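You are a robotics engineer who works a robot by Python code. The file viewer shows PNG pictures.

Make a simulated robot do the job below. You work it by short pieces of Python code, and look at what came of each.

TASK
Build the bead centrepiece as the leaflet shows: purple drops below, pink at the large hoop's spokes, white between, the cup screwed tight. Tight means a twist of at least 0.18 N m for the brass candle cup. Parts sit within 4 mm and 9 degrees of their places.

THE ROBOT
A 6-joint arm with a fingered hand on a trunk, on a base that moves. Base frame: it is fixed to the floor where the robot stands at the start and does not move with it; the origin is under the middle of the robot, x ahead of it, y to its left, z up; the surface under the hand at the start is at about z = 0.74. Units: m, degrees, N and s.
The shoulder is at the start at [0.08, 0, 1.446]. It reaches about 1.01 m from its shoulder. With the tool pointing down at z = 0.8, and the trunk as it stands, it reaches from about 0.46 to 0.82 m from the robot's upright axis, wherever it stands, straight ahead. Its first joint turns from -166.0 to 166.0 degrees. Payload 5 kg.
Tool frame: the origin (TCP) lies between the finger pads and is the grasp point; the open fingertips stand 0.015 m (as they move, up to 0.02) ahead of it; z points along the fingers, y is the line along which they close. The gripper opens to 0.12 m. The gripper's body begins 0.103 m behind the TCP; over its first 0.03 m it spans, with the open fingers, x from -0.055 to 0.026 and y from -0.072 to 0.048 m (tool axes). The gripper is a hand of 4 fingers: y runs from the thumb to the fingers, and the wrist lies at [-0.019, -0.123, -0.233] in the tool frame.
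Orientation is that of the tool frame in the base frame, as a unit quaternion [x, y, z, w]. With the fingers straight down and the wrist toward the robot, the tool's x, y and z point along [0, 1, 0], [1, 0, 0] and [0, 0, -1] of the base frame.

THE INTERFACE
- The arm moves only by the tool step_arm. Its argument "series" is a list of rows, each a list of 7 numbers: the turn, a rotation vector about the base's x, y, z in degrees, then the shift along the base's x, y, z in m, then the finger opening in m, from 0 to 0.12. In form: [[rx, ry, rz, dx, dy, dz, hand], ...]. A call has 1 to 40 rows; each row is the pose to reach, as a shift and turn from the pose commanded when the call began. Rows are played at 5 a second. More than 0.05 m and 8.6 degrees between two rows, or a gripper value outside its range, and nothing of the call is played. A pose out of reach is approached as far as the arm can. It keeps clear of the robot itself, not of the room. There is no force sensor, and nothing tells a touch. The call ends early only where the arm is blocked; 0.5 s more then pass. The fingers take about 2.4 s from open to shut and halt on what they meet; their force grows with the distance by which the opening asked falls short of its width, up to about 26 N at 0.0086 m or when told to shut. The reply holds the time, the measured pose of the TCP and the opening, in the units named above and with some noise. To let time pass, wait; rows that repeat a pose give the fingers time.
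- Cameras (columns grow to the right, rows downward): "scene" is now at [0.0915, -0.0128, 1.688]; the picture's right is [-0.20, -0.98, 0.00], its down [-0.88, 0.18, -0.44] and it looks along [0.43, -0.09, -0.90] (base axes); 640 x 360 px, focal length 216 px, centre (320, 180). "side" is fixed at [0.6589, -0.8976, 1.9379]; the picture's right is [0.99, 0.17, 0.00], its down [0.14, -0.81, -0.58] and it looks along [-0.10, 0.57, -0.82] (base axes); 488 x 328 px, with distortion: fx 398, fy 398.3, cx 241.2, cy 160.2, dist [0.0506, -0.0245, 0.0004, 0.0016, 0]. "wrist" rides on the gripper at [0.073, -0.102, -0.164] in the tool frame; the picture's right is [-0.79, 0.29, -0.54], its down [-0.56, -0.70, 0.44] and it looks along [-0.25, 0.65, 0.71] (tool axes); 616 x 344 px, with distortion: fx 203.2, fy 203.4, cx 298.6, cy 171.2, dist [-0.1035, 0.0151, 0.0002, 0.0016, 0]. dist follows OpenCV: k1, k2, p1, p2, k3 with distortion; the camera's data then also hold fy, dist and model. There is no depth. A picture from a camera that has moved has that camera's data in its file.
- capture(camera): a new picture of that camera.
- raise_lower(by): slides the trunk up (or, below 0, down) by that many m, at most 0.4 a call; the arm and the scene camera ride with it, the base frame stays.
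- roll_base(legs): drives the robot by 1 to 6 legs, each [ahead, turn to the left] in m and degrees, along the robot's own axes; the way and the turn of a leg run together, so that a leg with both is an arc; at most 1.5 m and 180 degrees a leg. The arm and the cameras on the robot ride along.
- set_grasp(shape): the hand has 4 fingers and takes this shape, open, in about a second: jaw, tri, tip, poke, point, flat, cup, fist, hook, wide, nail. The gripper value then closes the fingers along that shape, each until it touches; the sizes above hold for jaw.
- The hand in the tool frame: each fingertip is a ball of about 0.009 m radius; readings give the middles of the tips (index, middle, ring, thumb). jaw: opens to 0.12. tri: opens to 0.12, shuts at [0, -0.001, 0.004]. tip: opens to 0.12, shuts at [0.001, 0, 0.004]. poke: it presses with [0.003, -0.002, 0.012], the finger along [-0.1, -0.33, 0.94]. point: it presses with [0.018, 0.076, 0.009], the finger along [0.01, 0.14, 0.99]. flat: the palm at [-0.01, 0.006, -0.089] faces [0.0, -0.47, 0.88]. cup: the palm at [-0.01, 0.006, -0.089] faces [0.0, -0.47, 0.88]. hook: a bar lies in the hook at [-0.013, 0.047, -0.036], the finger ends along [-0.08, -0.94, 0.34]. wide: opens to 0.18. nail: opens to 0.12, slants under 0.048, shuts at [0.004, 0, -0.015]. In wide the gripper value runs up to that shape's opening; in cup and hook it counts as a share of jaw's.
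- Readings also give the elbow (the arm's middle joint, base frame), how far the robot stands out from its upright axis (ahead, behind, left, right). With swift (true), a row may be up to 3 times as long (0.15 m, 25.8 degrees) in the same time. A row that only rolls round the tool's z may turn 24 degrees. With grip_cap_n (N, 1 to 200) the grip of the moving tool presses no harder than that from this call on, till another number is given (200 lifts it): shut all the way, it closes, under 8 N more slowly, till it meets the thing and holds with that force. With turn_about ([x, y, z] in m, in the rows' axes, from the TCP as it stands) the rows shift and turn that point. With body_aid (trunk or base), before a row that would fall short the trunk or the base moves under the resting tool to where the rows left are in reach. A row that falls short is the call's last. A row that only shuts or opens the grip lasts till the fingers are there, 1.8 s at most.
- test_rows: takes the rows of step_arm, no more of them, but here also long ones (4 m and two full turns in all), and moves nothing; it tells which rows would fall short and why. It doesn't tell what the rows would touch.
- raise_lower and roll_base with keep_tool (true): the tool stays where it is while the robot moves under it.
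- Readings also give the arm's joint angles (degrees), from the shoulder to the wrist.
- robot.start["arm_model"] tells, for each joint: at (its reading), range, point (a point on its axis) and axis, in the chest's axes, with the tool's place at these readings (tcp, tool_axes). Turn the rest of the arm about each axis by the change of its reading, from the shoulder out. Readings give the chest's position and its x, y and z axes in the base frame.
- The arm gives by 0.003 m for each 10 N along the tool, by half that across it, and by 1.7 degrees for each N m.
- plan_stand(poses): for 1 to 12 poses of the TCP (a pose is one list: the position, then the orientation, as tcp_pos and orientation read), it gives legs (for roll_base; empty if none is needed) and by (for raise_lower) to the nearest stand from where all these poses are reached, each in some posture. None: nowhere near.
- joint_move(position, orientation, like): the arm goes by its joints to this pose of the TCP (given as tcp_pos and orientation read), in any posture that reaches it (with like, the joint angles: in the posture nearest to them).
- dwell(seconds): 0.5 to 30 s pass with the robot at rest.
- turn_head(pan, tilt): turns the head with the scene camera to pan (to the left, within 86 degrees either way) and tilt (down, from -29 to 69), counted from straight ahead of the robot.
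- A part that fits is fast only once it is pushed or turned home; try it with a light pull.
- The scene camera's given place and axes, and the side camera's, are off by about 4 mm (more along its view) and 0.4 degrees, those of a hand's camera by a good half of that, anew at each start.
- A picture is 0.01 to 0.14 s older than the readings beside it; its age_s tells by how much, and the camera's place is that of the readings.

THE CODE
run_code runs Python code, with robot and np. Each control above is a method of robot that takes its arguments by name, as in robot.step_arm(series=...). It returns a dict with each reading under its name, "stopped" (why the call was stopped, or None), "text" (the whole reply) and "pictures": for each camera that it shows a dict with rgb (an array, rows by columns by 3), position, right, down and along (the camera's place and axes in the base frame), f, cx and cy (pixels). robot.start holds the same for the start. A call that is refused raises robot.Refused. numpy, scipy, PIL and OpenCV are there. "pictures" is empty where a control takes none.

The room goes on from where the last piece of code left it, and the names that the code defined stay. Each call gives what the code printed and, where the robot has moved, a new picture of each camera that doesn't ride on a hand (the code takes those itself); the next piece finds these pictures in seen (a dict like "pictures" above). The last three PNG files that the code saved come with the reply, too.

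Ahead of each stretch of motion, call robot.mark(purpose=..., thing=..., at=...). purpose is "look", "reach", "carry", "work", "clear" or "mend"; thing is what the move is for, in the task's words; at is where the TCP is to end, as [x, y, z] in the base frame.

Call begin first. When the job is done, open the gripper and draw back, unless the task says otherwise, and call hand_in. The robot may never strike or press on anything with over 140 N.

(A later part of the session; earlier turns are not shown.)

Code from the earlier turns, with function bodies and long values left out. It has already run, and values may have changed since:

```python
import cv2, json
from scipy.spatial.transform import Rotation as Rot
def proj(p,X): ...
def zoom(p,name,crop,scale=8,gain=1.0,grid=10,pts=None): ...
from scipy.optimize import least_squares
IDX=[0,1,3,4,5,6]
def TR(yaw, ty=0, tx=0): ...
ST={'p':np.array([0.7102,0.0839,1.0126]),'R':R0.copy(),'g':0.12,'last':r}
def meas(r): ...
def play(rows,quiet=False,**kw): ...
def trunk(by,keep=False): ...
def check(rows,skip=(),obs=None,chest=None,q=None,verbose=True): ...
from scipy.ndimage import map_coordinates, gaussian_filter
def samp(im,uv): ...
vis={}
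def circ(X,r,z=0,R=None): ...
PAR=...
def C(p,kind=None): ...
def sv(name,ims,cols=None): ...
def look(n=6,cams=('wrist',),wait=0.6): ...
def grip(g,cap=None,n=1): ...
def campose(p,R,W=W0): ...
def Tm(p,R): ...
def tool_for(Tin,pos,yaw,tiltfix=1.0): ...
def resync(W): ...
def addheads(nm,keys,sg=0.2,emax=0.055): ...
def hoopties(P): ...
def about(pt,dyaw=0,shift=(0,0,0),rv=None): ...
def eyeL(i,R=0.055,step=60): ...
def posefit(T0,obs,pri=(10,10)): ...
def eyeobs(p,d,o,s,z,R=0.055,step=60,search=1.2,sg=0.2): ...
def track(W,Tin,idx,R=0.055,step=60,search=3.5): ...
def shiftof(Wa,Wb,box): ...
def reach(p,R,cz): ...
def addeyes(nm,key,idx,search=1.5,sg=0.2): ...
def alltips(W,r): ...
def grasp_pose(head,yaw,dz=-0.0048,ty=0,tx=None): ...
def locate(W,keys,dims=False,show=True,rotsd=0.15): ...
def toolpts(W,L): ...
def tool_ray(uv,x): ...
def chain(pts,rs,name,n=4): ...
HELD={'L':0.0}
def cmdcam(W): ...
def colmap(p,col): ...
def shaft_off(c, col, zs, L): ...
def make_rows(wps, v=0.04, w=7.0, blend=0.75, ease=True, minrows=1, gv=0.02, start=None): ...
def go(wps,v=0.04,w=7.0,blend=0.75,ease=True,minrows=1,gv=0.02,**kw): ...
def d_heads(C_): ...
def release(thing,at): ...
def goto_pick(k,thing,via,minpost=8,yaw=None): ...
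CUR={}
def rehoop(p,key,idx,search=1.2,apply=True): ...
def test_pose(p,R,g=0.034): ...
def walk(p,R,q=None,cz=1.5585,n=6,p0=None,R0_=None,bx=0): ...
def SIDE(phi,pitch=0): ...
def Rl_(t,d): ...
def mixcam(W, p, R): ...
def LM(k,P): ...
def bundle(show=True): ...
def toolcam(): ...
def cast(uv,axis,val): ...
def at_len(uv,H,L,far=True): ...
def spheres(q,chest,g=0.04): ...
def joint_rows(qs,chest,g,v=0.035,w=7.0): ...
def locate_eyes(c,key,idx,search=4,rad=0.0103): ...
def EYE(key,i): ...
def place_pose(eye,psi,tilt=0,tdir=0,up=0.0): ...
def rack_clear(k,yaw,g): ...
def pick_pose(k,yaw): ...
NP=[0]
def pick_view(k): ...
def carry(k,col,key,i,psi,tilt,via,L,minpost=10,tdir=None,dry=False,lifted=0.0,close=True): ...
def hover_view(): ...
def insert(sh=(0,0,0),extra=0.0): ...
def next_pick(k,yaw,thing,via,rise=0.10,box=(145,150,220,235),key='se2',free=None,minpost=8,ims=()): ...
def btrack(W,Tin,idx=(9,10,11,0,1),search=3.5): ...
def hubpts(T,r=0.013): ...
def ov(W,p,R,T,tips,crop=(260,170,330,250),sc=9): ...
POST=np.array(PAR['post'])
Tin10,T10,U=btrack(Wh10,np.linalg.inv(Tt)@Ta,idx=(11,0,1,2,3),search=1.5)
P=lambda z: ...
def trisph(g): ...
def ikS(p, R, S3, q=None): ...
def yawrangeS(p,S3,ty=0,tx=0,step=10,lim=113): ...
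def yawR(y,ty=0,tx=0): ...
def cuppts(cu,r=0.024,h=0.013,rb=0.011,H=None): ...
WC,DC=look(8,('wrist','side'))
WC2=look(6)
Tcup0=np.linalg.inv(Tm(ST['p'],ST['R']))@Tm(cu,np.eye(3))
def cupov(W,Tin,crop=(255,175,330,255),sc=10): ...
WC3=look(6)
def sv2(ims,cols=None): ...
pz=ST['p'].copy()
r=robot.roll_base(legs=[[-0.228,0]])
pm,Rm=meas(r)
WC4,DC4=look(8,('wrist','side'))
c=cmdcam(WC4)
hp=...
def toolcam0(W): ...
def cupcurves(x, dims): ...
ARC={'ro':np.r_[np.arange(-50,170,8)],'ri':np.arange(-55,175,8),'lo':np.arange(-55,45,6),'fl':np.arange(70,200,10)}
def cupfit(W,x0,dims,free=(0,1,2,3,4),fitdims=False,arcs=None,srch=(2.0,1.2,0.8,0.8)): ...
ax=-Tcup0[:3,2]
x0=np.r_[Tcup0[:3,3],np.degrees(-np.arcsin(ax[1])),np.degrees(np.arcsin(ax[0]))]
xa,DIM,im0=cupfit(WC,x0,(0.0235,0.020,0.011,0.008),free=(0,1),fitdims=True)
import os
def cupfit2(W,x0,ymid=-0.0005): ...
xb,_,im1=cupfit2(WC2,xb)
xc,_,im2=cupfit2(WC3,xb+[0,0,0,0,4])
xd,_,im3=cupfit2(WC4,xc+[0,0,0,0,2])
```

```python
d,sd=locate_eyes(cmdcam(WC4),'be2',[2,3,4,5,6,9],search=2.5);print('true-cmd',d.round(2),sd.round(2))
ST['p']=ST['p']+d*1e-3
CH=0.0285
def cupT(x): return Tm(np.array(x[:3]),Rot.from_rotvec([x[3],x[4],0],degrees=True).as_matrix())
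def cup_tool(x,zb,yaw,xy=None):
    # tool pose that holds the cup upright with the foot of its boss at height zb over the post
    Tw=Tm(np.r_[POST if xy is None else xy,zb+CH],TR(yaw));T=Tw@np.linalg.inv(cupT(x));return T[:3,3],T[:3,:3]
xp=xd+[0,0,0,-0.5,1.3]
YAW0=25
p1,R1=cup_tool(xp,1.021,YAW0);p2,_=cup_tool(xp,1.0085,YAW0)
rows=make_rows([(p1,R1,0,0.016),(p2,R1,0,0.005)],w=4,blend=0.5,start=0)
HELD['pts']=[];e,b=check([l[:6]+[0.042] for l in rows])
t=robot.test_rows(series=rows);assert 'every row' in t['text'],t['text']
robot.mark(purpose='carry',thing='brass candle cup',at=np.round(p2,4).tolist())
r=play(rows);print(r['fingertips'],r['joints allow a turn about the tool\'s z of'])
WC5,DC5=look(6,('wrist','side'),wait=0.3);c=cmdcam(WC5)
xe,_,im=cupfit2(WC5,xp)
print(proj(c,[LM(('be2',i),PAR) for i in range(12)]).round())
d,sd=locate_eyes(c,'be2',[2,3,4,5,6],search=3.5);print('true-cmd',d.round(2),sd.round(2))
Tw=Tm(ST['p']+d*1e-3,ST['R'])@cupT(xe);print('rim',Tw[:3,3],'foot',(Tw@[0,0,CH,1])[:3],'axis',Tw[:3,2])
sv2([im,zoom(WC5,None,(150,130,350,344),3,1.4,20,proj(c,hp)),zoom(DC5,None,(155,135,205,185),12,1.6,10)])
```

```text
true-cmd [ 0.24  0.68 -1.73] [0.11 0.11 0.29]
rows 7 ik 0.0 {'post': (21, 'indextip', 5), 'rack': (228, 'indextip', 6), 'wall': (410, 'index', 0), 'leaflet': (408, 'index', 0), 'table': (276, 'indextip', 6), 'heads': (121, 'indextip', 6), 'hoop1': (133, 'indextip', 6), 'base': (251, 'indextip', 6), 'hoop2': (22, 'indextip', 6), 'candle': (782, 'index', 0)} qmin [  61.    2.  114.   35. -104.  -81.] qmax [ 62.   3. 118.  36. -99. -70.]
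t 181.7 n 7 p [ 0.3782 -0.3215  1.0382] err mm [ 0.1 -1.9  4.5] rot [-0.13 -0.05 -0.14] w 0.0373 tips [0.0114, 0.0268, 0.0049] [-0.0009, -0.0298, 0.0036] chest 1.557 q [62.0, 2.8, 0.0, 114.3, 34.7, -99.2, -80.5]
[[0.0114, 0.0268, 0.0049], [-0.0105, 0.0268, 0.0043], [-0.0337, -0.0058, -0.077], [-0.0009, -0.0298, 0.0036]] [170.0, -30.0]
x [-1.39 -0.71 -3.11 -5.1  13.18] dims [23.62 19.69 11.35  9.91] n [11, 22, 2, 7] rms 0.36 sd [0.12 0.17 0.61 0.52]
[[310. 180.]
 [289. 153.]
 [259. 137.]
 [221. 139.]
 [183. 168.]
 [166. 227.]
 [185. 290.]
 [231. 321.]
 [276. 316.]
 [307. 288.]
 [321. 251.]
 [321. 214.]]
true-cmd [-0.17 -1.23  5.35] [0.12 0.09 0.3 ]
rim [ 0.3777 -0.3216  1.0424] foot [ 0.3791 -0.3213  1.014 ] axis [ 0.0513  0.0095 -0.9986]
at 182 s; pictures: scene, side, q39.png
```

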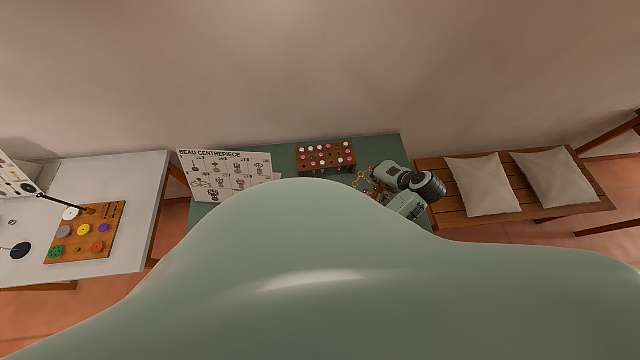

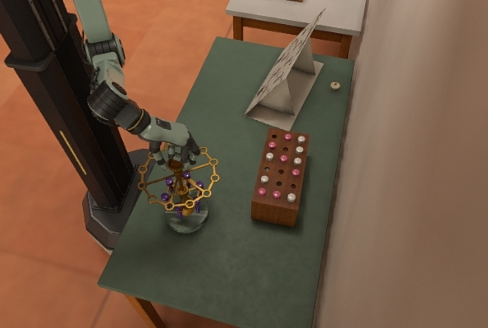

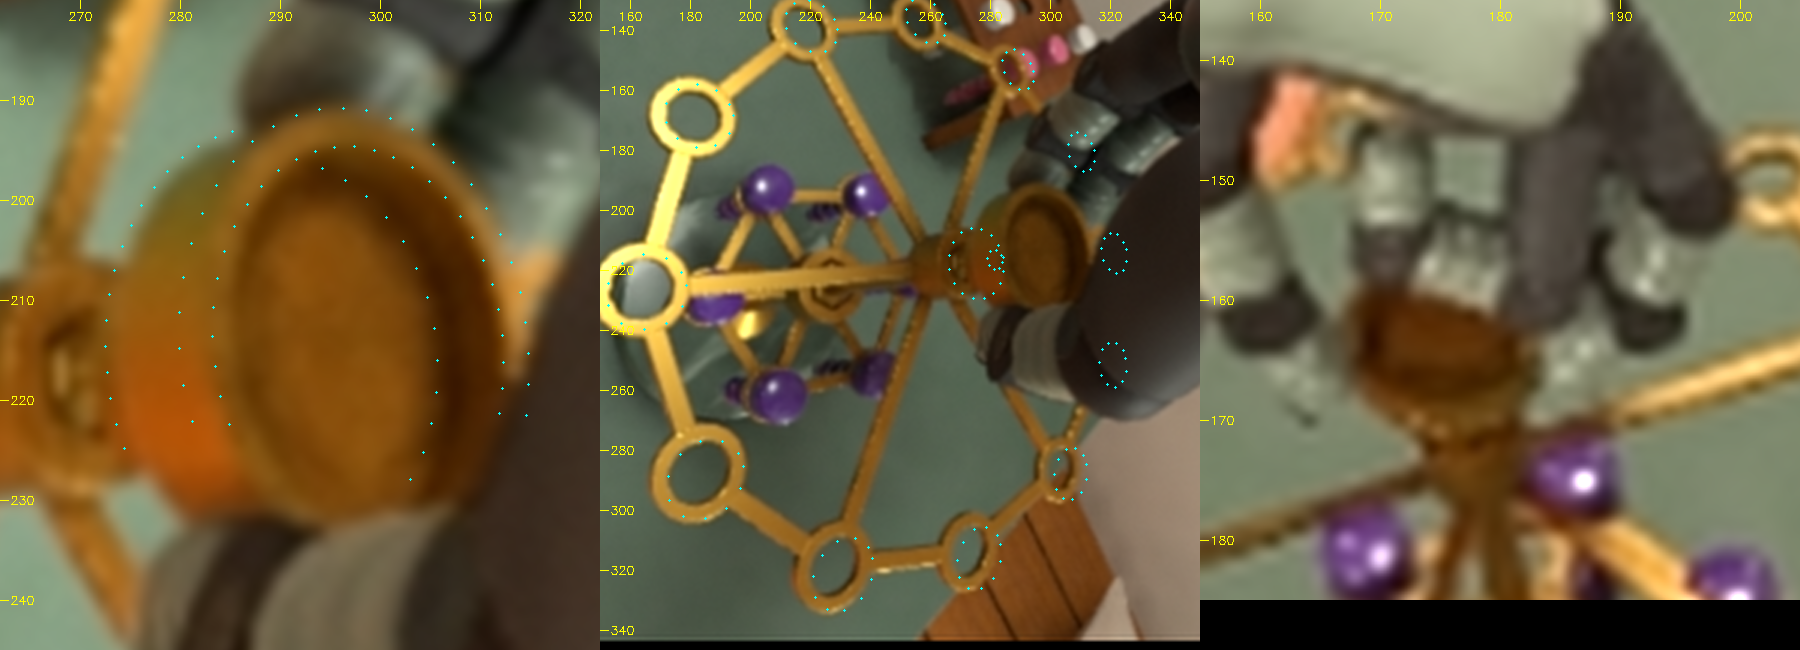

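```python
best=[]
for a in (16,20,24):
    xf,_,im=cupfit2(WC5,np.array([-0.001,-0.0005,-0.005,-4,a]));best.append(im)
    Tw=Tm(ST['p']+d*1e-3,ST['R'])@cupT(xf);print('rim',Tw[:3,3],'foot',(Tw@[0,0,CH,1])[:3],'axis',Tw[:3,2])
sv2(best)
def cupw(Tw):
    P=np.vstack([circ(np.zeros(3),0.0236),circ(np.zeros(3),0.0197),circ(np.zeros(3),0.0236,0.0113),circ(np.zeros(3),0.012,CH)[::2]]);return P@Tw[:3,:3].T+Tw[:3,3]
sv2([zoom(DC5,None,(160,148,196,184),24,2.0,10),zoom(DC5,None,(160,148,196,184),24,2.0,10,proj(C(DC5),np.r_[cupw(Tw),hp]))])
```

```text
x [-1.87 -0.88 -5.04  0.62 14.06] dims [23.62 19.69 11.35  9.91] n [15, 27, 13, 9] rms 0.34 sd [0.08 0.16 0.48 0.34]
rim [ 0.3776 -0.3216  1.0444] foot [ 0.3763 -0.3222  1.0159] axis [-0.0447 -0.0184 -0.9988]
x [-1.77 -0.88 -4.94 -0.45 15.16] dims [23.62 19.69 11.35  9.91] n [14, 28, 12, 8] rms 0.33 sd [0.08 0.14 0.45 0.39]
rim [ 0.3775 -0.3216  1.0443] foot [ 0.3765 -0.3214  1.0158] axis [-0.036   0.0066 -0.9993]
x [-1.14 -0.88 -3.83 -0.64 20.1 ] dims [23.62 19.69 11.35  9.91] n [16, 20, 6, 3] rms 0.31 sd [0.09 0.15 0.45 0.37]
rim [ 0.3774 -0.3213  1.0431] foot [ 0.3754 -0.3188  1.0147] axis [-0.0689  0.0861 -0.9939]
at 182 s; pictures: q40.png, q41.png
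```

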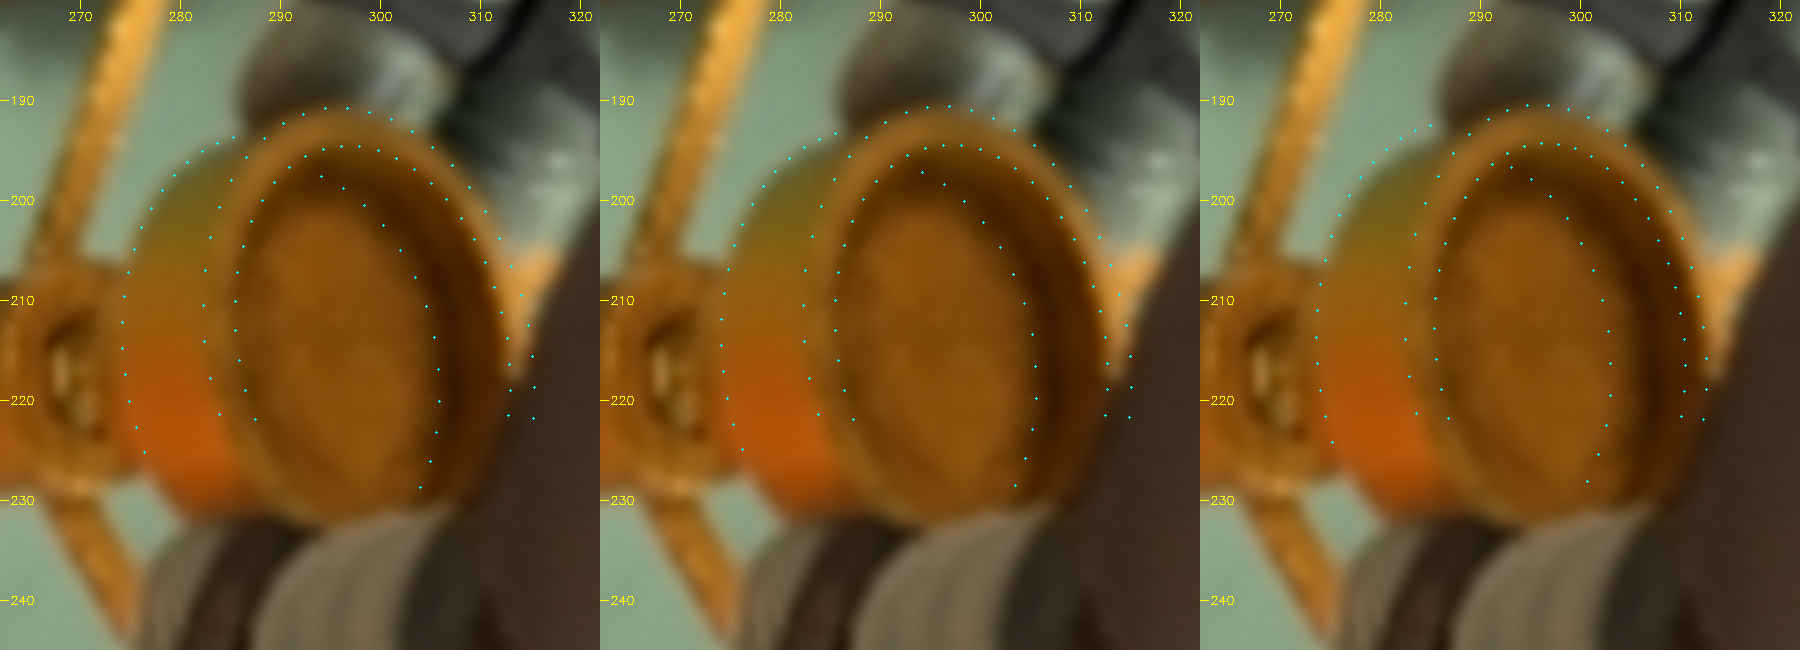

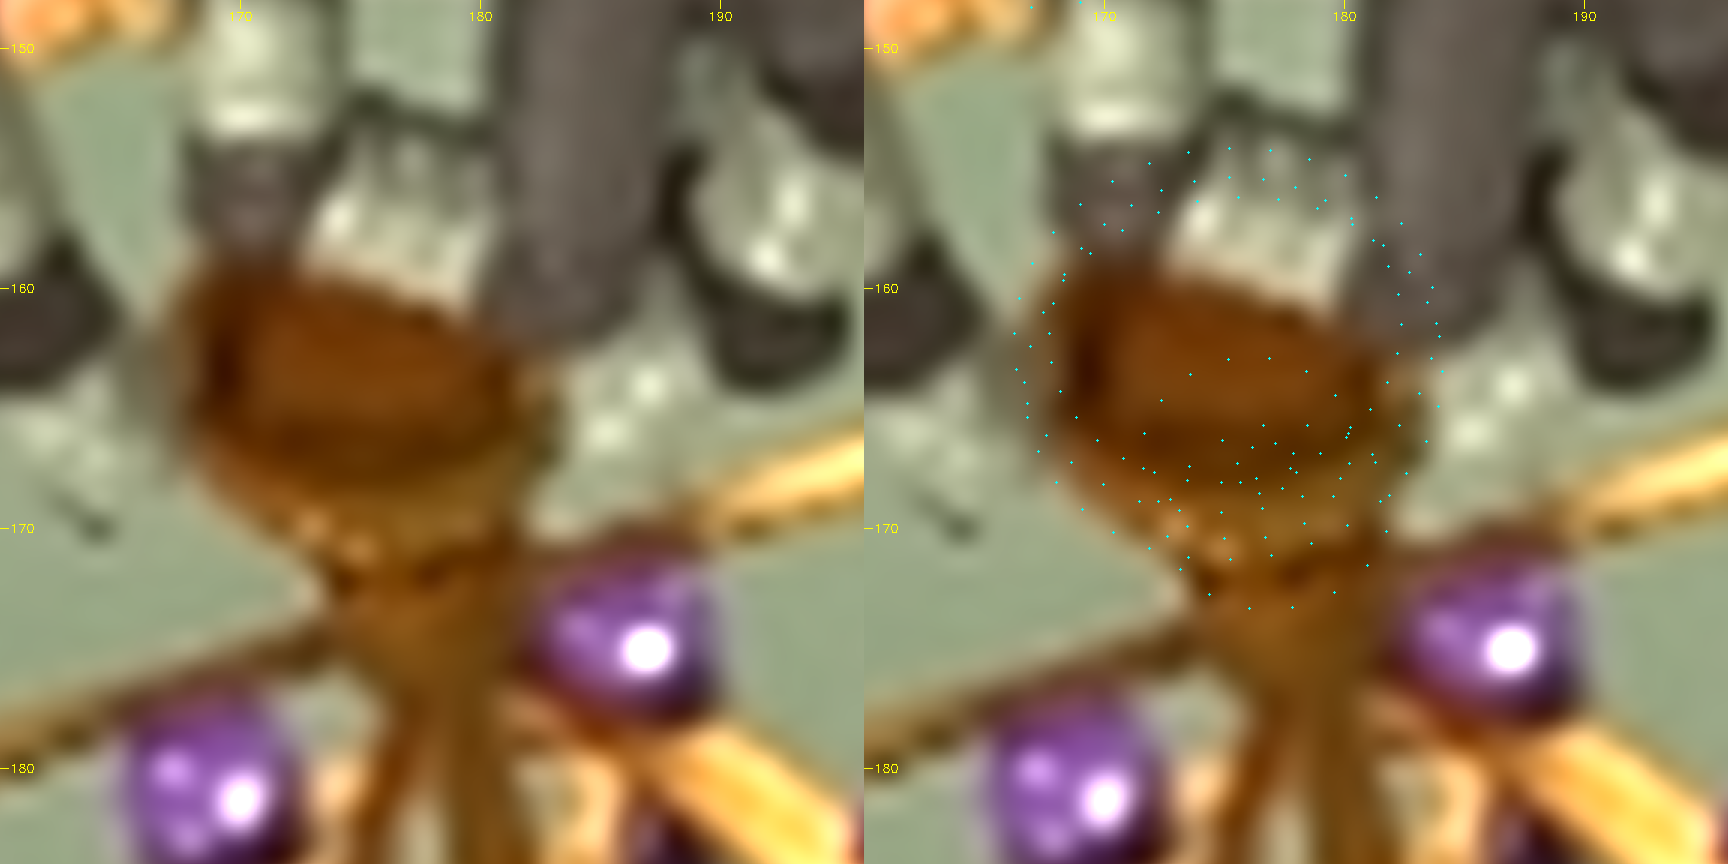

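```python
cands=[]
for k,v in list(globals().items())+[('CW',CUR['W']),('CW2',CUR['W2'])]:
    if isinstance(v,dict) and 'rgb' in v and 'f32' in v and v['rgb'].shape[1]==616:
        cc=C(v);X=np.r_[POST,1.008];dd_=np.dot(X-cc['position'],cc['along']);u=proj(cc,X)[0]
        if 0.03<dd_<0.3 and 20<u[0]<596 and 20<u[1]<324: cands.append((round(float(np.linalg.norm(X-cc['position'])),3),k,u.round().tolist(),round(float(np.degrees(np.arcsin((cc['position']-X)[2]/np.linalg.norm(X-cc['position']))))),v))
cands.sort(key=lambda a:a[0]);print([a[:4] for a in cands])
ims=[]
for dist,k,u,el,v in [a for a in cands if a[1] not in ('WC4','WC5','Wh10')][:8]:
    cc=C(v);pts=np.vstack([circ(np.r_[POST,1.012],0.0035)[::4],circ(np.r_[POST,1.016],0.0035)[::4],circ(np.r_[POST,0.981],0.0102)[::3]])
    im=zoom(v,None,(u[0]-30,u[1]-30,u[0]+30,u[1]+30),7.5,1.5,10,proj(cc,pts));cv2.putText(im,k,(10,440),0,0.8,(255,255,255),2);ims.append(im)
sv2(ims,4)
```

```text
[(0.112, 'CW2', [311.0, 62.0], 20), (0.123, 'W14', [284.0, 113.0], 32), (0.124, 'W13', [284.0, 114.0], 32), (0.127, 'W21', [316.0, 94.0], 26), (0.136, 'W12', [292.0, 138.0], 38), (0.158, 'CW', [245.0, 146.0], 47), (0.163, 'W7', [187.0, 271.0], 66), (0.171, 'W20', [261.0, 155.0], 48), (0.18, 'Wm', [267.0, 148.0], 45), (0.19, 'W11', [289.0, 202.0], 56), (0.199, 'W10', [288.0, 209.0], 58), (0.2, 'W9', [292.0, 212.0], 59), (0.206, 'Wh11', [299.0, 209.0], 41), (0.217, 'Wn6', [311.0, 272.0], -18), (0.226, 'c', [279.0, 218.0], 49), (0.23, 'WC5', [276.0, 217.0], 50), (0.232, 'Wh10', [277.0, 219.0], 53), (0.233, 'W8', [290.0, 228.0], 64), (0.255, 'Wn7', [380.0, 298.0], -36), (0.255, 'WC4', [286.0, 249.0], 54)]
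at 182 s; pictures: q42.png
```

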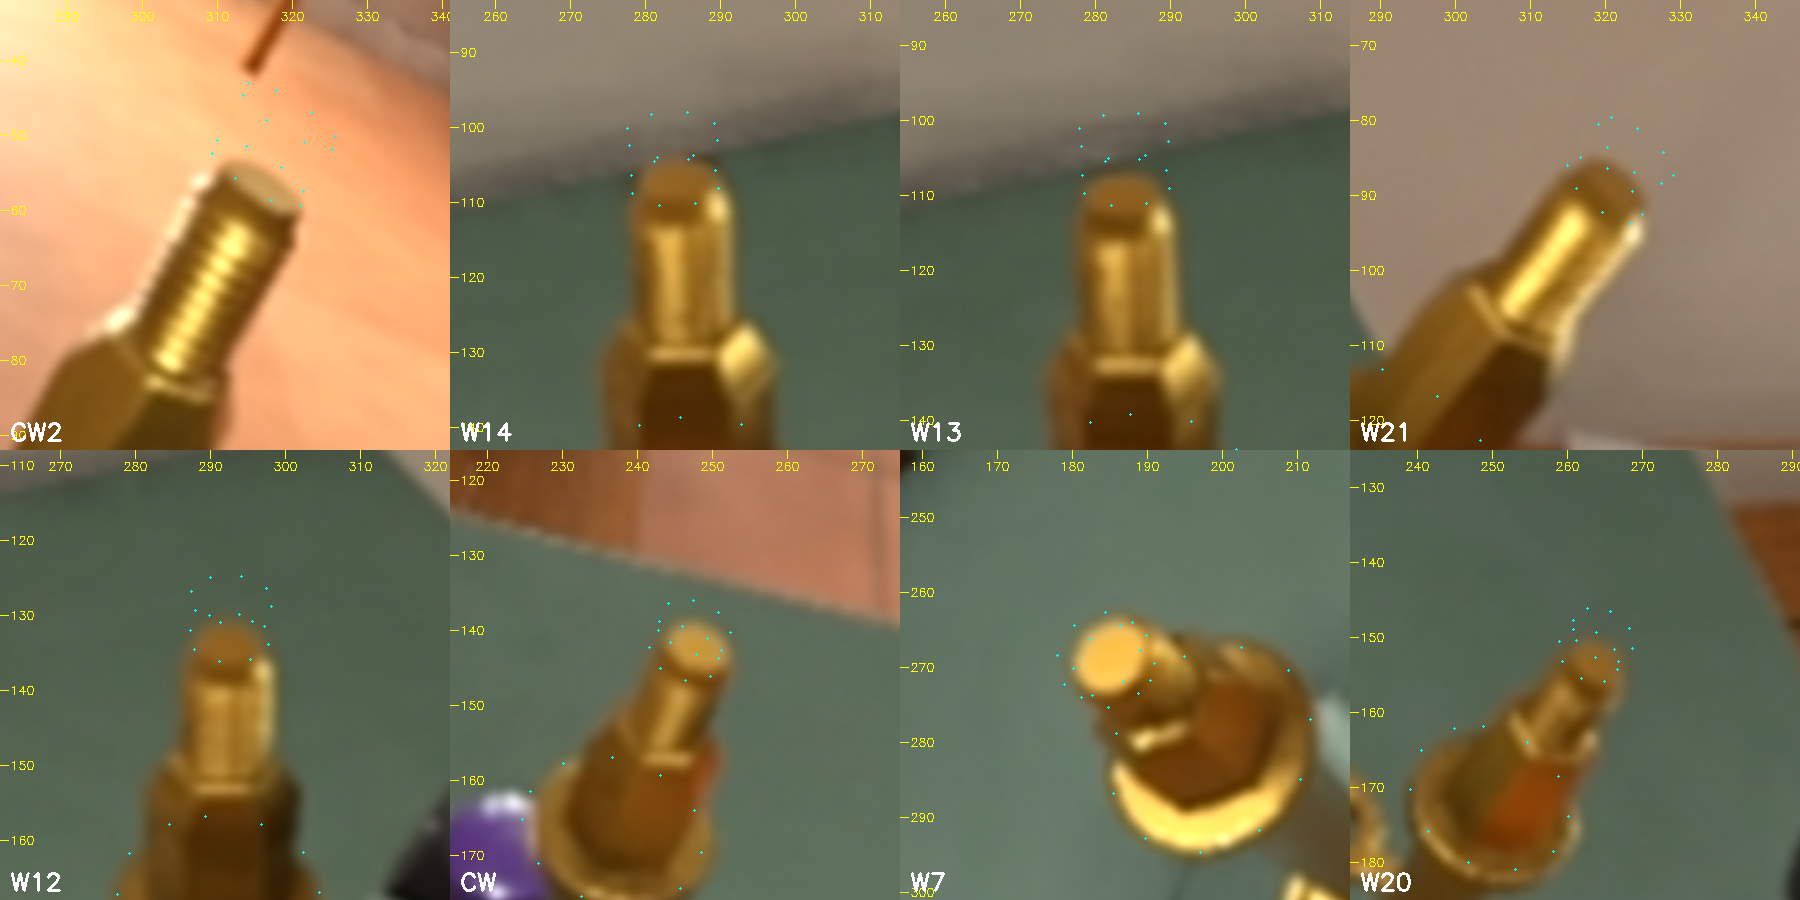

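```python
CH=0.0315
xg=np.array([-0.0016,-0.0005,-0.0044,-0.5,16.5])
Tw=Tm(ST['p']+d*1e-3,ST['R'])@cupT(xg);zc=(Tw@[0,0,CH,1])[2];print('foot now',(Tw@[0,0,CH,1])[:3])
def rows_to(poses,g):
    return [[float(v) for v in np.r_[Rot.from_matrix(R@ST['R'].T).as_rotvec(degrees=True),p-ST['p'],g]] for p,R in poses]
ys=np.r_[25,22,np.arange(15,-96,-8),-101,-103]
poses=[cup_tool(xg,zc-0.0015-0.0006*k/len(ys),y) for k,y in enumerate(ys)]
rows=rows_to(poses,0.0);e,b=check([l[:6]+[0.042] for l in rows])
t=robot.test_rows(series=rows);print(t['text'][:300]);assert 'every row' in t['text']
robot.mark(purpose='work',thing='brass candle cup',at=np.round(poses[-1][0],4).tolist())
r=play(rows,grip_cap_n=7);print(r['fingertips'],r['joints allow a turn about the tool\'s z of'])
WC6,DC6=look(6,('wrist','side'),wait=0.2);c=cmdcam(WC6)
U=proj(c,[LM(('be2',i),PAR) for i in range(12)]);vis=[i for i in range(12) if U[i,0]<280 and U[i,1]<325];print(vis)
d6,sd=locate_eyes(c,'be2',vis,search=3.5);print('true-cmd',d6.round(2),sd.round(2))
xh,_,im=cupfit2(WC6,xg)
Tw=Tm(ST['p']+d6*1e-3,ST['R'])@cupT(xh);print('rim',Tw[:3,3],'foot',(Tw@[0,0,CH,1])[:3],'axis',Tw[:3,2])
sv2([im,zoom(WC6,None,(150,130,350,344),3,1.4,20,proj(c,hp)),zoom(DC6,None,(155,135,205,185),12,1.6,10)])
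```

```text
foot now [ 0.3764 -0.3205  1.0122]
rows 18 ik 0.0 {'post': (22, 'indextip', 15), 'rack': (228, 'indextip', 5), 'wall': (311, 'cam', 17), 'leaflet': (347, 'cam', 13), 'table': (280, 'indextip', 3), 'heads': (125, 'indextip', 1), 'hoop1': (137, 'indextip', 3), 'base': (255, 'indextip', 3), 'hoop2': (25, 'indextip', 0), 'candle': (741, 'cam', 13)} qmin [  30.   -7.  105.  -43. -111.  -83.] qmax [ 63.   9. 124.  36. -77.  50.]
every row is in reach
fingertips at the last pose, as now bent (base frame): [[0.379, -0.349, 1.029], [0.359, -0.344, 1.036], [0.367, -0.314, 1.12], [0.381, -0.291, 1.034]]
Traceback (most recent call last):
  File "code115", line 11, in <module>
    r=play(rows,grip_cap_n=7);print(r['fingertips'],r['joints allow a turn about the tool\'s z of'])
  File "code8", line 55, in play
    r=robot.step_arm(series=rows,**kw);ST['last']=r
Refused: row 17 steps farther than a row can; nothing moved
at 182 s; pictures: scene, side
```

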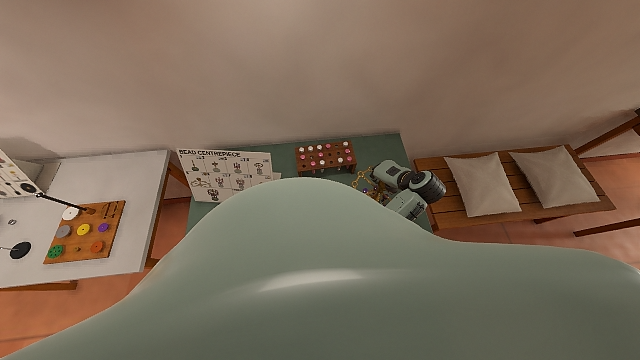

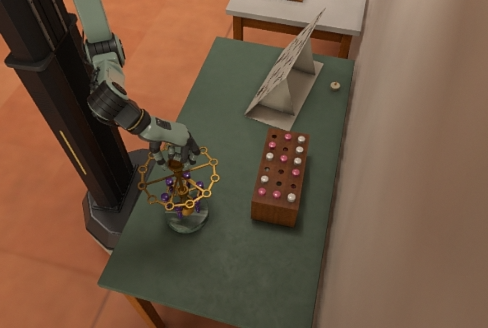

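```python
ys=np.r_[25,22,np.arange(15,-98,-8),-103,-105]
poses=[cup_tool(xg,zc-0.0015-0.0006*k/len(ys),y) for k,y in enumerate(ys)]
rows=rows_to(poses,0.0)
t=robot.test_rows(series=rows);assert 'every row' in t['text'],t['text']
robot.mark(purpose='work',thing='brass candle cup',at=np.round(poses[-1][0],4).tolist())
r=play(rows,grip_cap_n=7);print(r['fingertips'],r['joints allow a turn about the tool\'s z of'])
WC6,DC6=look(6,('wrist','side'),wait=0.2);c=cmdcam(WC6)
U=proj(c,[LM(('be2',i),PAR) for i in range(12)]);vis=[i for i in range(12) if U[i,0]<280 and U[i,1]<325];print(vis)
d6,sd=locate_eyes(c,'be2',vis,search=3.5);print('true-cmd',d6.round(2),sd.round(2))
xh,_,im=cupfit2(WC6,xg)
Tw=Tm(ST['p']+d6*1e-3,ST['R'])@cupT(xh);print('rim',Tw[:3,3],'foot',(Tw@[0,0,CH,1])[:3],'axis',Tw[:3,2])
sv2([im,zoom(WC6,None,(150,130,350,344),3,1.4,20,proj(c,hp)),zoom(DC6,None,(155,135,205,185),12,1.6,10)])
```

```text
t 185.7 n 19 p [ 0.3769 -0.3188  1.0353] err mm [-0.8  1.1 -1.7] rot [0.04 0.03 0.24] w 0.0373 tips [0.01, 0.0265, 0.0054] [0.0, -0.0312, 0.0029] chest 1.5564 q [29.9, 9.4, 0.0, 104.8, -43.2, -112.0, 51.7]
[[0.01, 0.0265, 0.0054], [-0.0115, 0.0272, 0.0048], [-0.0337, -0.0058, -0.077], [0.0, -0.0312, 0.0029]] [0.0, -120.0]
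[0, 1, 2, 3, 9, 10, 11]
true-cmd [-0.24  0.24  0.  ] [0.1  0.08 0.2 ]
x [-2.28 -0.55 -1.9  -0.82 18.67] dims [23.62 19.69 11.35  9.91] n [24, 22, 8, 12] rms 0.28 sd [0.08 0.14 0.38 0.28]
rim [ 0.376  -0.3187  1.0395] foot [ 0.3771 -0.3192  1.008 ] axis [ 0.0352 -0.0151 -0.9993]
at 186 s; pictures: scene, side, q43.png
```

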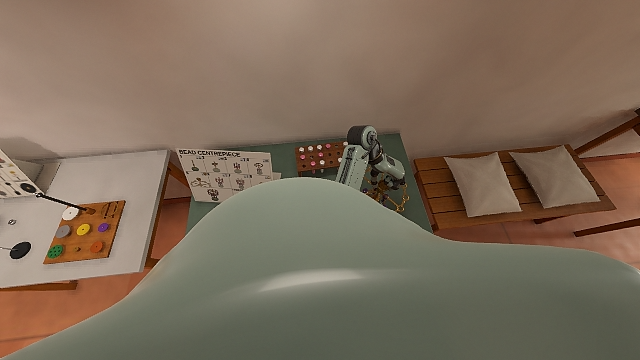

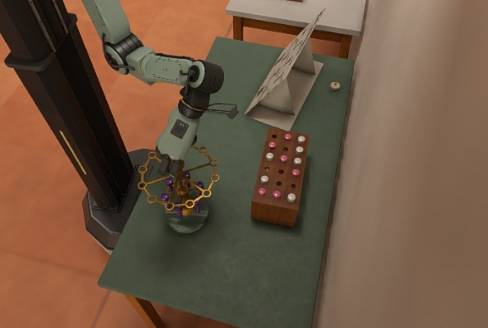

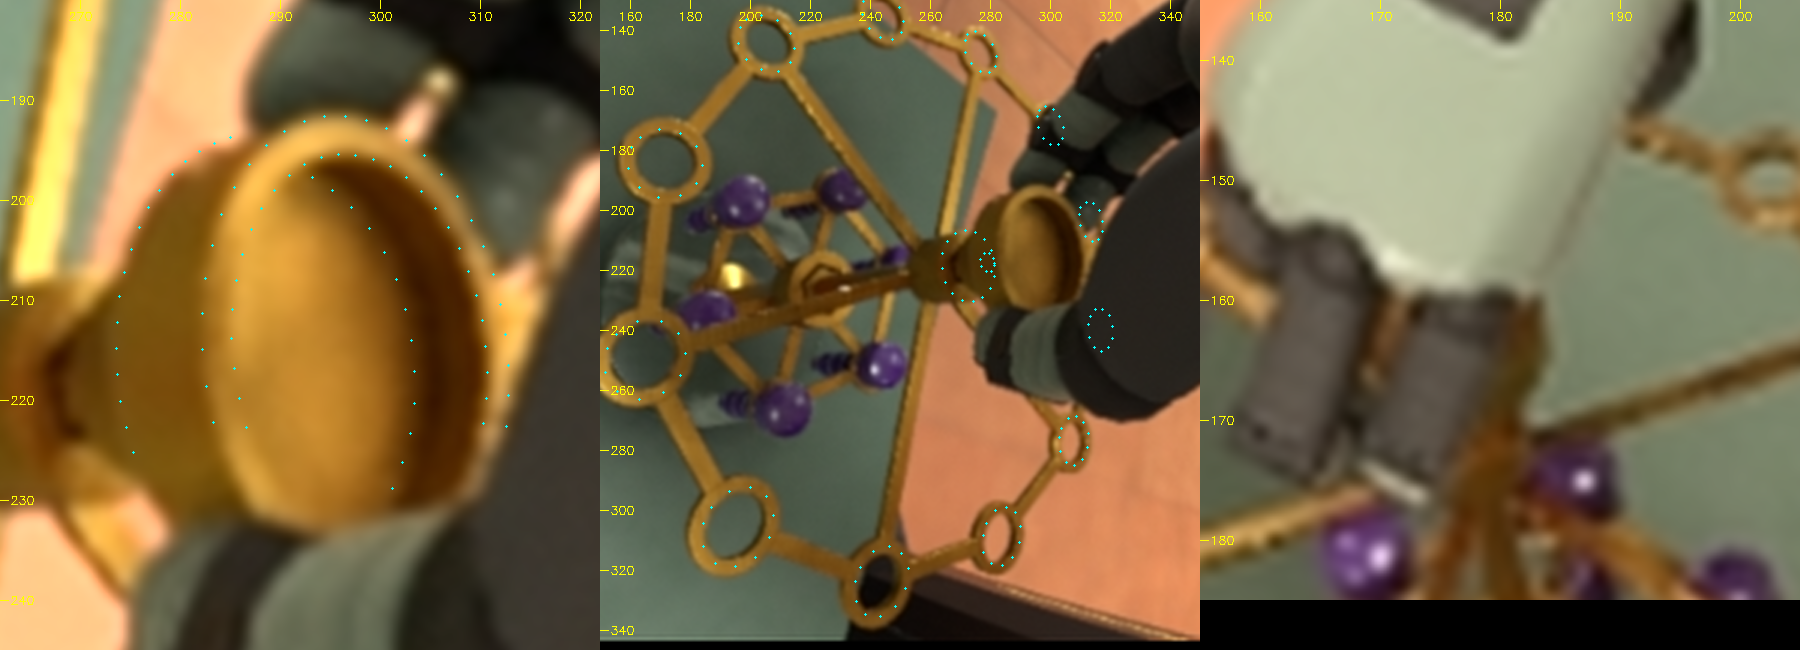

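```python
def cupstate(x0,search=3.5,show=True,wait=0.2):
    W,D=look(6,('wrist','side'),wait=wait);c=cmdcam(W)
    U=proj(c,[LM(('be2',i),PAR) for i in range(12)]);vis=[i for i in range(12) if U[i,0]<280 and 8<U[i,1]<325 and not (U[i,0]>262 and 200<U[i,1]<290)]
    d,sd=locate_eyes(c,'be2',vis,search=search);print('eyes',vis,'true-cmd',d.round(2),sd.round(2))
    x,_,im=cupfit2(W,x0)
    Tw=Tm(ST['p']+d*1e-3,ST['R'])@cupT(x);print('rim',Tw[:3,3],'foot',(Tw@[0,0,CH,1])[:3],'axis',Tw[:3,2])
    hp=np.vstack([circ(LM(('be2',i),PAR),0.0103)[::3] for i in range(12)])
    if show: sv2([im,zoom(W,None,(150,130,350,344),3,1.4,20,proj(c,hp)),zoom(D,None,(130,135,230,235),6,1.4,10,proj(C(D),hp))])
    CUR.update(W=W,D=D);return x,d,Tw
pt=ST['p']+[0.0006,-0.0003,-0.0035]
robot.mark(purpose='work',thing='brass candle cup',at=np.round(pt,4).tolist())
r=go([(pt,ST['R'],0,0.002)])
xi,d7,Tw=cupstate(xh);WC7=CUR['W']
```

```text
t 186.3 n 2 p [ 0.3782 -0.3201  1.0329] err mm [-0.1  0.1 -0.6] rot [ 0.   -0.08  0.13] w 0.0376 tips [0.01, 0.0265, 0.0054] [-0.0011, -0.03, 0.0035] chest 1.5564 q [29.9, 9.4, 0.0, 104.2, -43.0, -111.6, 52.0]
eyes [0, 1, 2, 3, 9, 10, 11] true-cmd [ 0.01  0.26 -0.26] [0.1  0.08 0.2 ]
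x [-2.54 -0.58 -0.57 -4.02 17.56] dims [23.62 19.69 11.35  9.91] n [19, 20, 16, 10] rms 0.33 sd [0.09 0.21 0.56 0.35]
rim [ 0.3763 -0.3188  1.0345] foot [ 0.3764 -0.3208  1.0031] axis [ 0.0026 -0.0633 -0.998 ]
at 186 s; pictures: scene, side, q44.png
```

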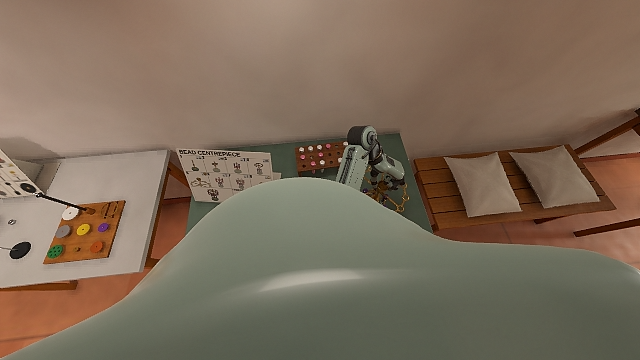

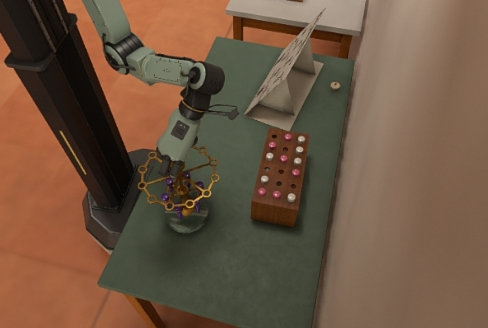

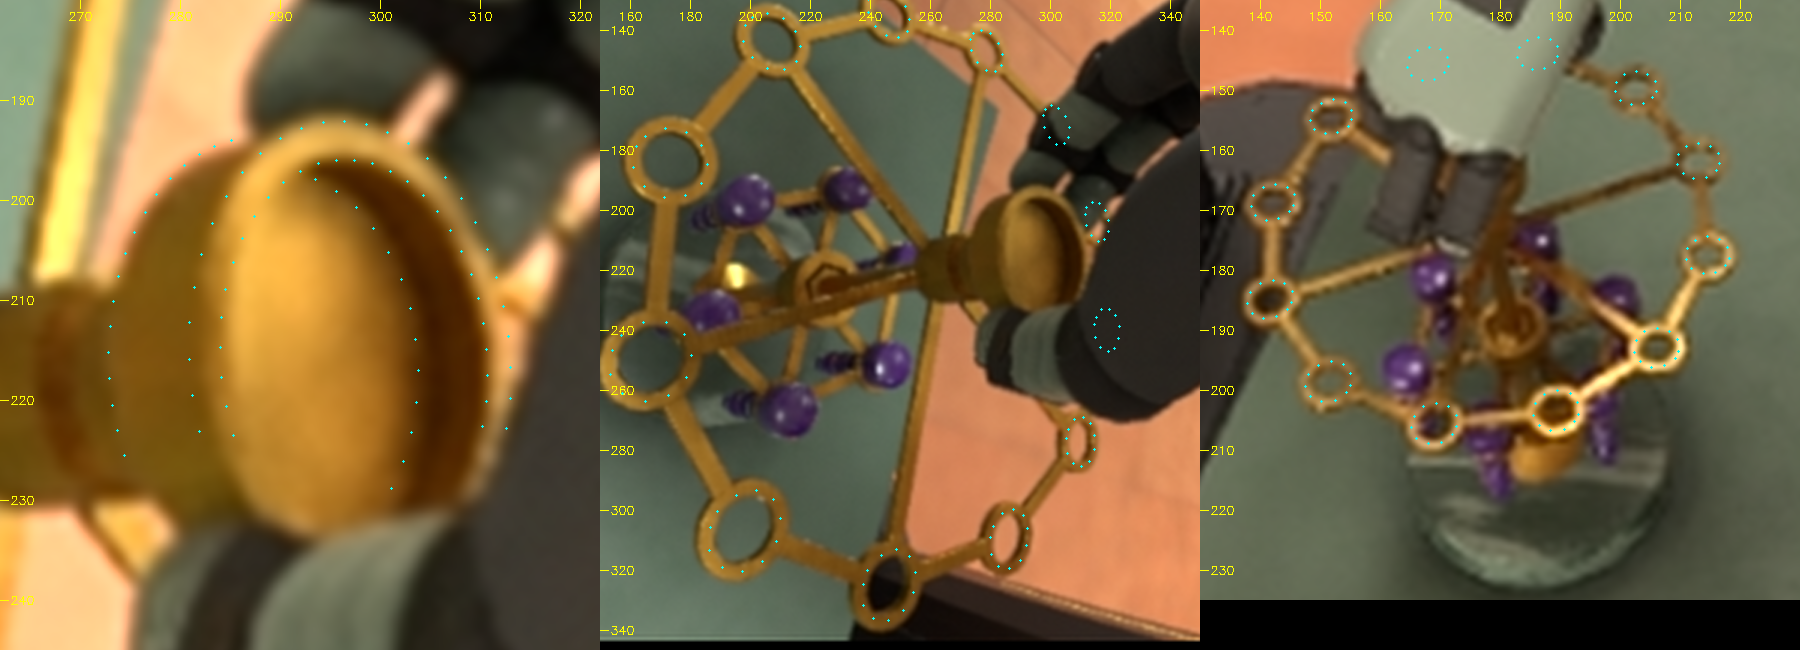

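```python
ZG=1.0315
def poseV(y,z): return np.r_[POST,z],TR(y)
for y in (40,35,30,-115,-120,-125):
    q,e,_=ikS(*poseV(y,ZG),(0.0829,0,1.5565));print(y,round(e,1),q[IDX].round())
p0=ST['p'].copy();R0_=ST['R'].copy()
wps=[(np.r_[POST,ZG+0.002],TR(-70,-4,0),0.068),(np.r_[POST,ZG+0.001],TR(-20),0.068),(np.r_[POST,ZG],TR(30),0.062)]
rows=make_rows(wps,w=14,blend=1.0,start=0.062);e,b=check(rows)
t=robot.test_rows(series=rows);assert 'every row' in t['text'],t['text']
robot.mark(purpose='work',thing='brass candle cup',at=np.round(np.r_[POST,ZG],4).tolist())
r=grip(0.062)
r=play(rows,swift=True);print(r['joints allow a turn about the tool\'s z of'])
xj,d8,Tw=cupstate(np.array([0,0,-0.002,0,0]));WC8=CUR['W']
```

```text
40 1.2 [  63.   14.   98.   40. -115.  -86.]
35 0.0 [  63.   13.  100.   40. -113.  -82.]
30 0.0 [  64.   11.  102.   40. -111.  -78.]
-115 0.0 [  31.    3.  112.  -39. -107.   69.]
-120 0.0 [  31.    5.  111.  -40. -109.   73.]
-125 0.0 [  31.    6.  109.  -40. -112.   78.]
rows 12 ik 0.0 {'post': (30, 'thumbtip', 10), 'rack': (218, 'indextip', 7), 'wall': (318, 'cam', 0), 'leaflet': (368, 'cam', 1), 'table': (276, 'indextip', 0), 'heads': (121, 'indextip', 0), 'hoop1': (133, 'indextip', 0), 'base': (251, 'indextip', 0), 'hoop2': (29, 'indextip', 0), 'candle': (759, 'cam', 0)} qmin [  30.   -6.  102.  -41. -110.  -78.] qmax [ 64.  11. 123.  40. -81.  49.]
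t 187.8 n 1 p [ 0.3775 -0.3218  1.0322] err mm [-0.8 -1.6 -1.3] rot [-0.11 -0.06  0.14] w 0.0613 tips [0.0116, 0.04, 0.0052] [-0.0005, -0.0413, 0.004] chest 1.5564 q [29.9, 9.4, 0.0, 104.2, -43.0, -111.4, 52.0]
t 190.6 n 12 p [ 0.3757 -0.3201  1.0317] err mm [-1.9 -0.7  0.2] rot [0.   0.   0.25] w 0.062 tips [0.0116, 0.04, 0.0052] [0.0, -0.0418, 0.0038] chest 1.5561 q [63.3, 11.4, 0.0, 101.8, 40.0, -110.5, -78.3]
[160.0, -10.0]
eyes [2, 3, 4, 5, 6] true-cmd [-1.74 -0.46  0.22] [0.12 0.11 0.34]
x [-1.6  -0.5   0.86 -7.26  2.4 ] dims [23.62 19.69 11.35  9.91] n [13, 9, 4, 5] rms 0.31 sd [0.16 0.28 0.88 0.62]
rim [ 0.3762 -0.3215  1.0309] foot [ 0.379  -0.3184  0.9996] axis [ 0.0885  0.0993 -0.9911]
at 191 s; pictures: scene, side, q45.png
```

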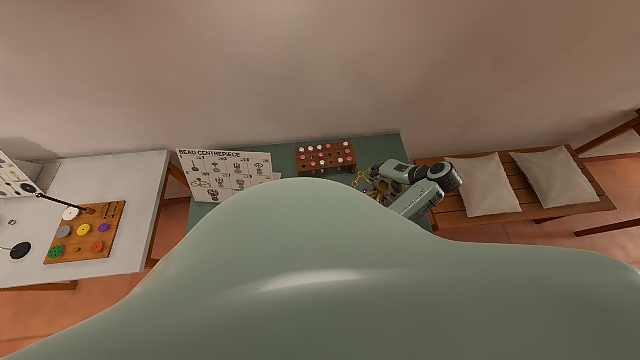

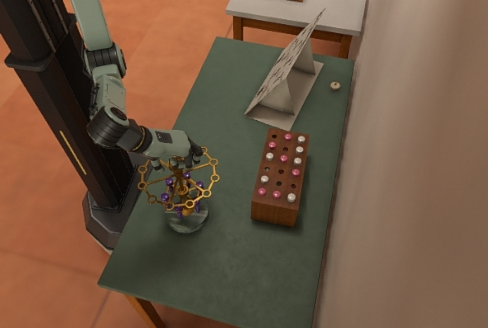

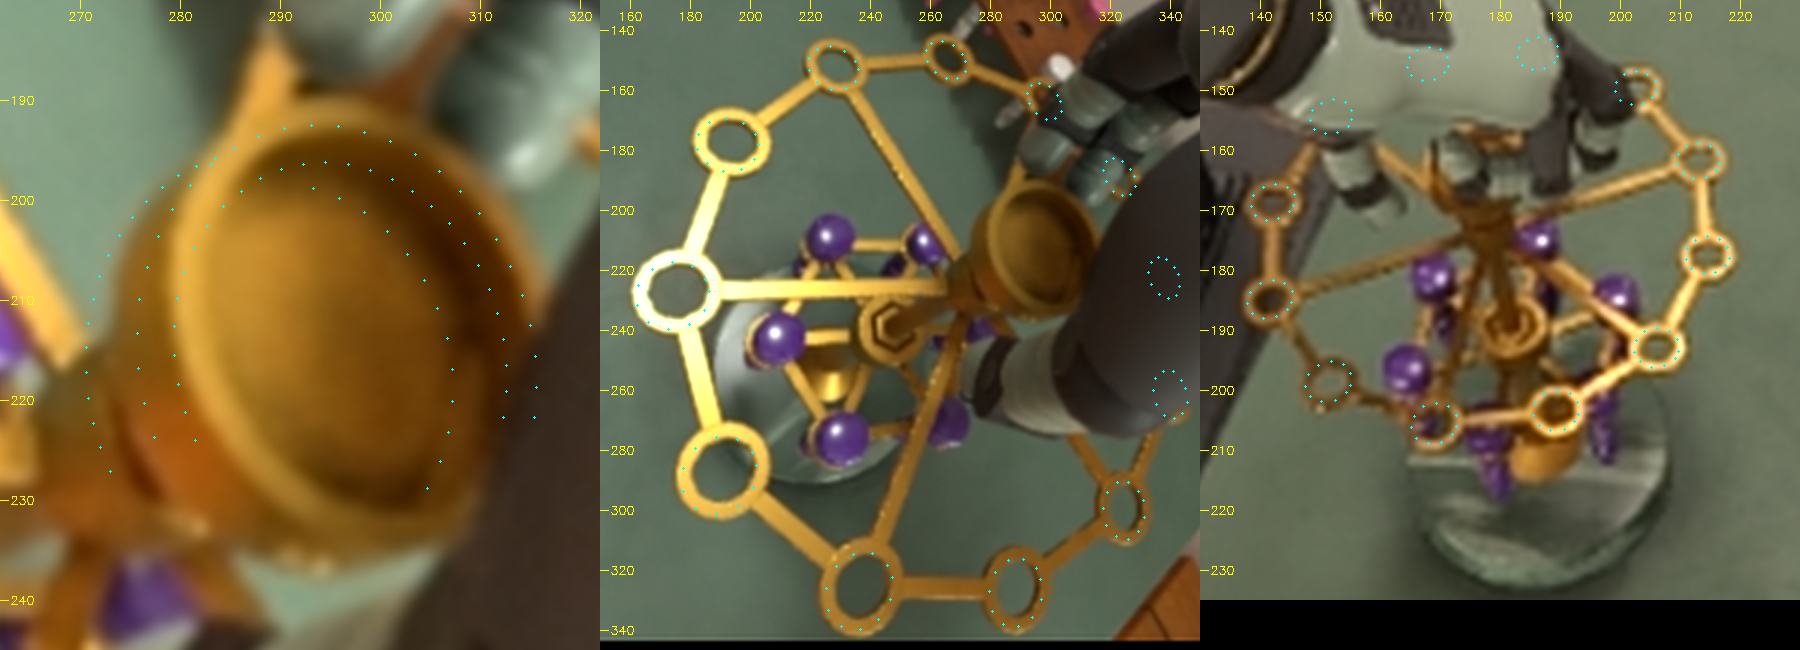

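```python
def cup_on_post(W,d,z0=1.0335,free=(0,2,3,4)):
    x0=np.r_[ST['R'].T@(np.r_[POST,z0]-ST['p']-d*1e-3),0,0];ax=ST['R'].T@[0,0,-1];x0[3]=np.degrees(-np.arcsin(ax[1]));x0[4]=np.degrees(np.arcsin(ax[0]))
    arcs=dict(ARC);arcs['ro']=np.arange(-100,150,8);arcs['ri']=np.arange(-110,150,8);arcs['lo']=np.arange(-80,45,6);arcs['fl']=np.arange(70,170,10)
    x,_,im=cupfit(W,x0,DIM,free=free,arcs=arcs,srch=(2.5,2.0,1.2,0.8,0.8))
    Tw=Tm(ST['p']+d*1e-3,ST['R'])@cupT(x);print('rim',Tw[:3,3],'foot',(Tw@[0,0,CH,1])[:3],'axis',Tw[:3,2]);return x,Tw,im
x,Tw,im=cup_on_post(WC8,d8);x,Tw,im2=cup_on_post(WC8,d8,free=(0,1,2,3,4));x,Tw,im3=cup_on_post(WC8,d8,free=(0,2))
sv2([im,im2,im3])
```

```text
x [-1.03  1.74 -4.55  1.34 -1.42] dims [23.62 19.69 11.35  9.91] n [25, 32, 13, 4] rms 0.24 sd [0.07 0.1  0.28 0.41]
rim [ 0.3778 -0.3199  1.0363] foot [ 0.3776 -0.3209  1.0048] axis [-0.0078 -0.0332 -0.9994]
x [-1.93  3.46 -1.81  0.03 -0.92] dims [23.62 19.69 11.35  9.91] n [24, 33, 14, 4] rms 0.24 sd [0.33 0.62 0.97 0.58 0.48]
rim [ 0.3798 -0.3198  1.0335] foot [ 0.38   -0.3202  1.002 ] axis [ 0.0076 -0.0141 -0.9999]
x [-1.12  1.74 -4.4  -0.    0.  ] dims [23.62 19.69 11.35  9.91] n [24, 32, 14, 3] rms 0.27 sd [0.07 0.1 ]
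rim [ 0.3779 -0.3199  1.0361] foot [ 0.3779 -0.3199  1.0046] axis [-0.  0. -1.]
at 191 s; pictures: q46.png
```

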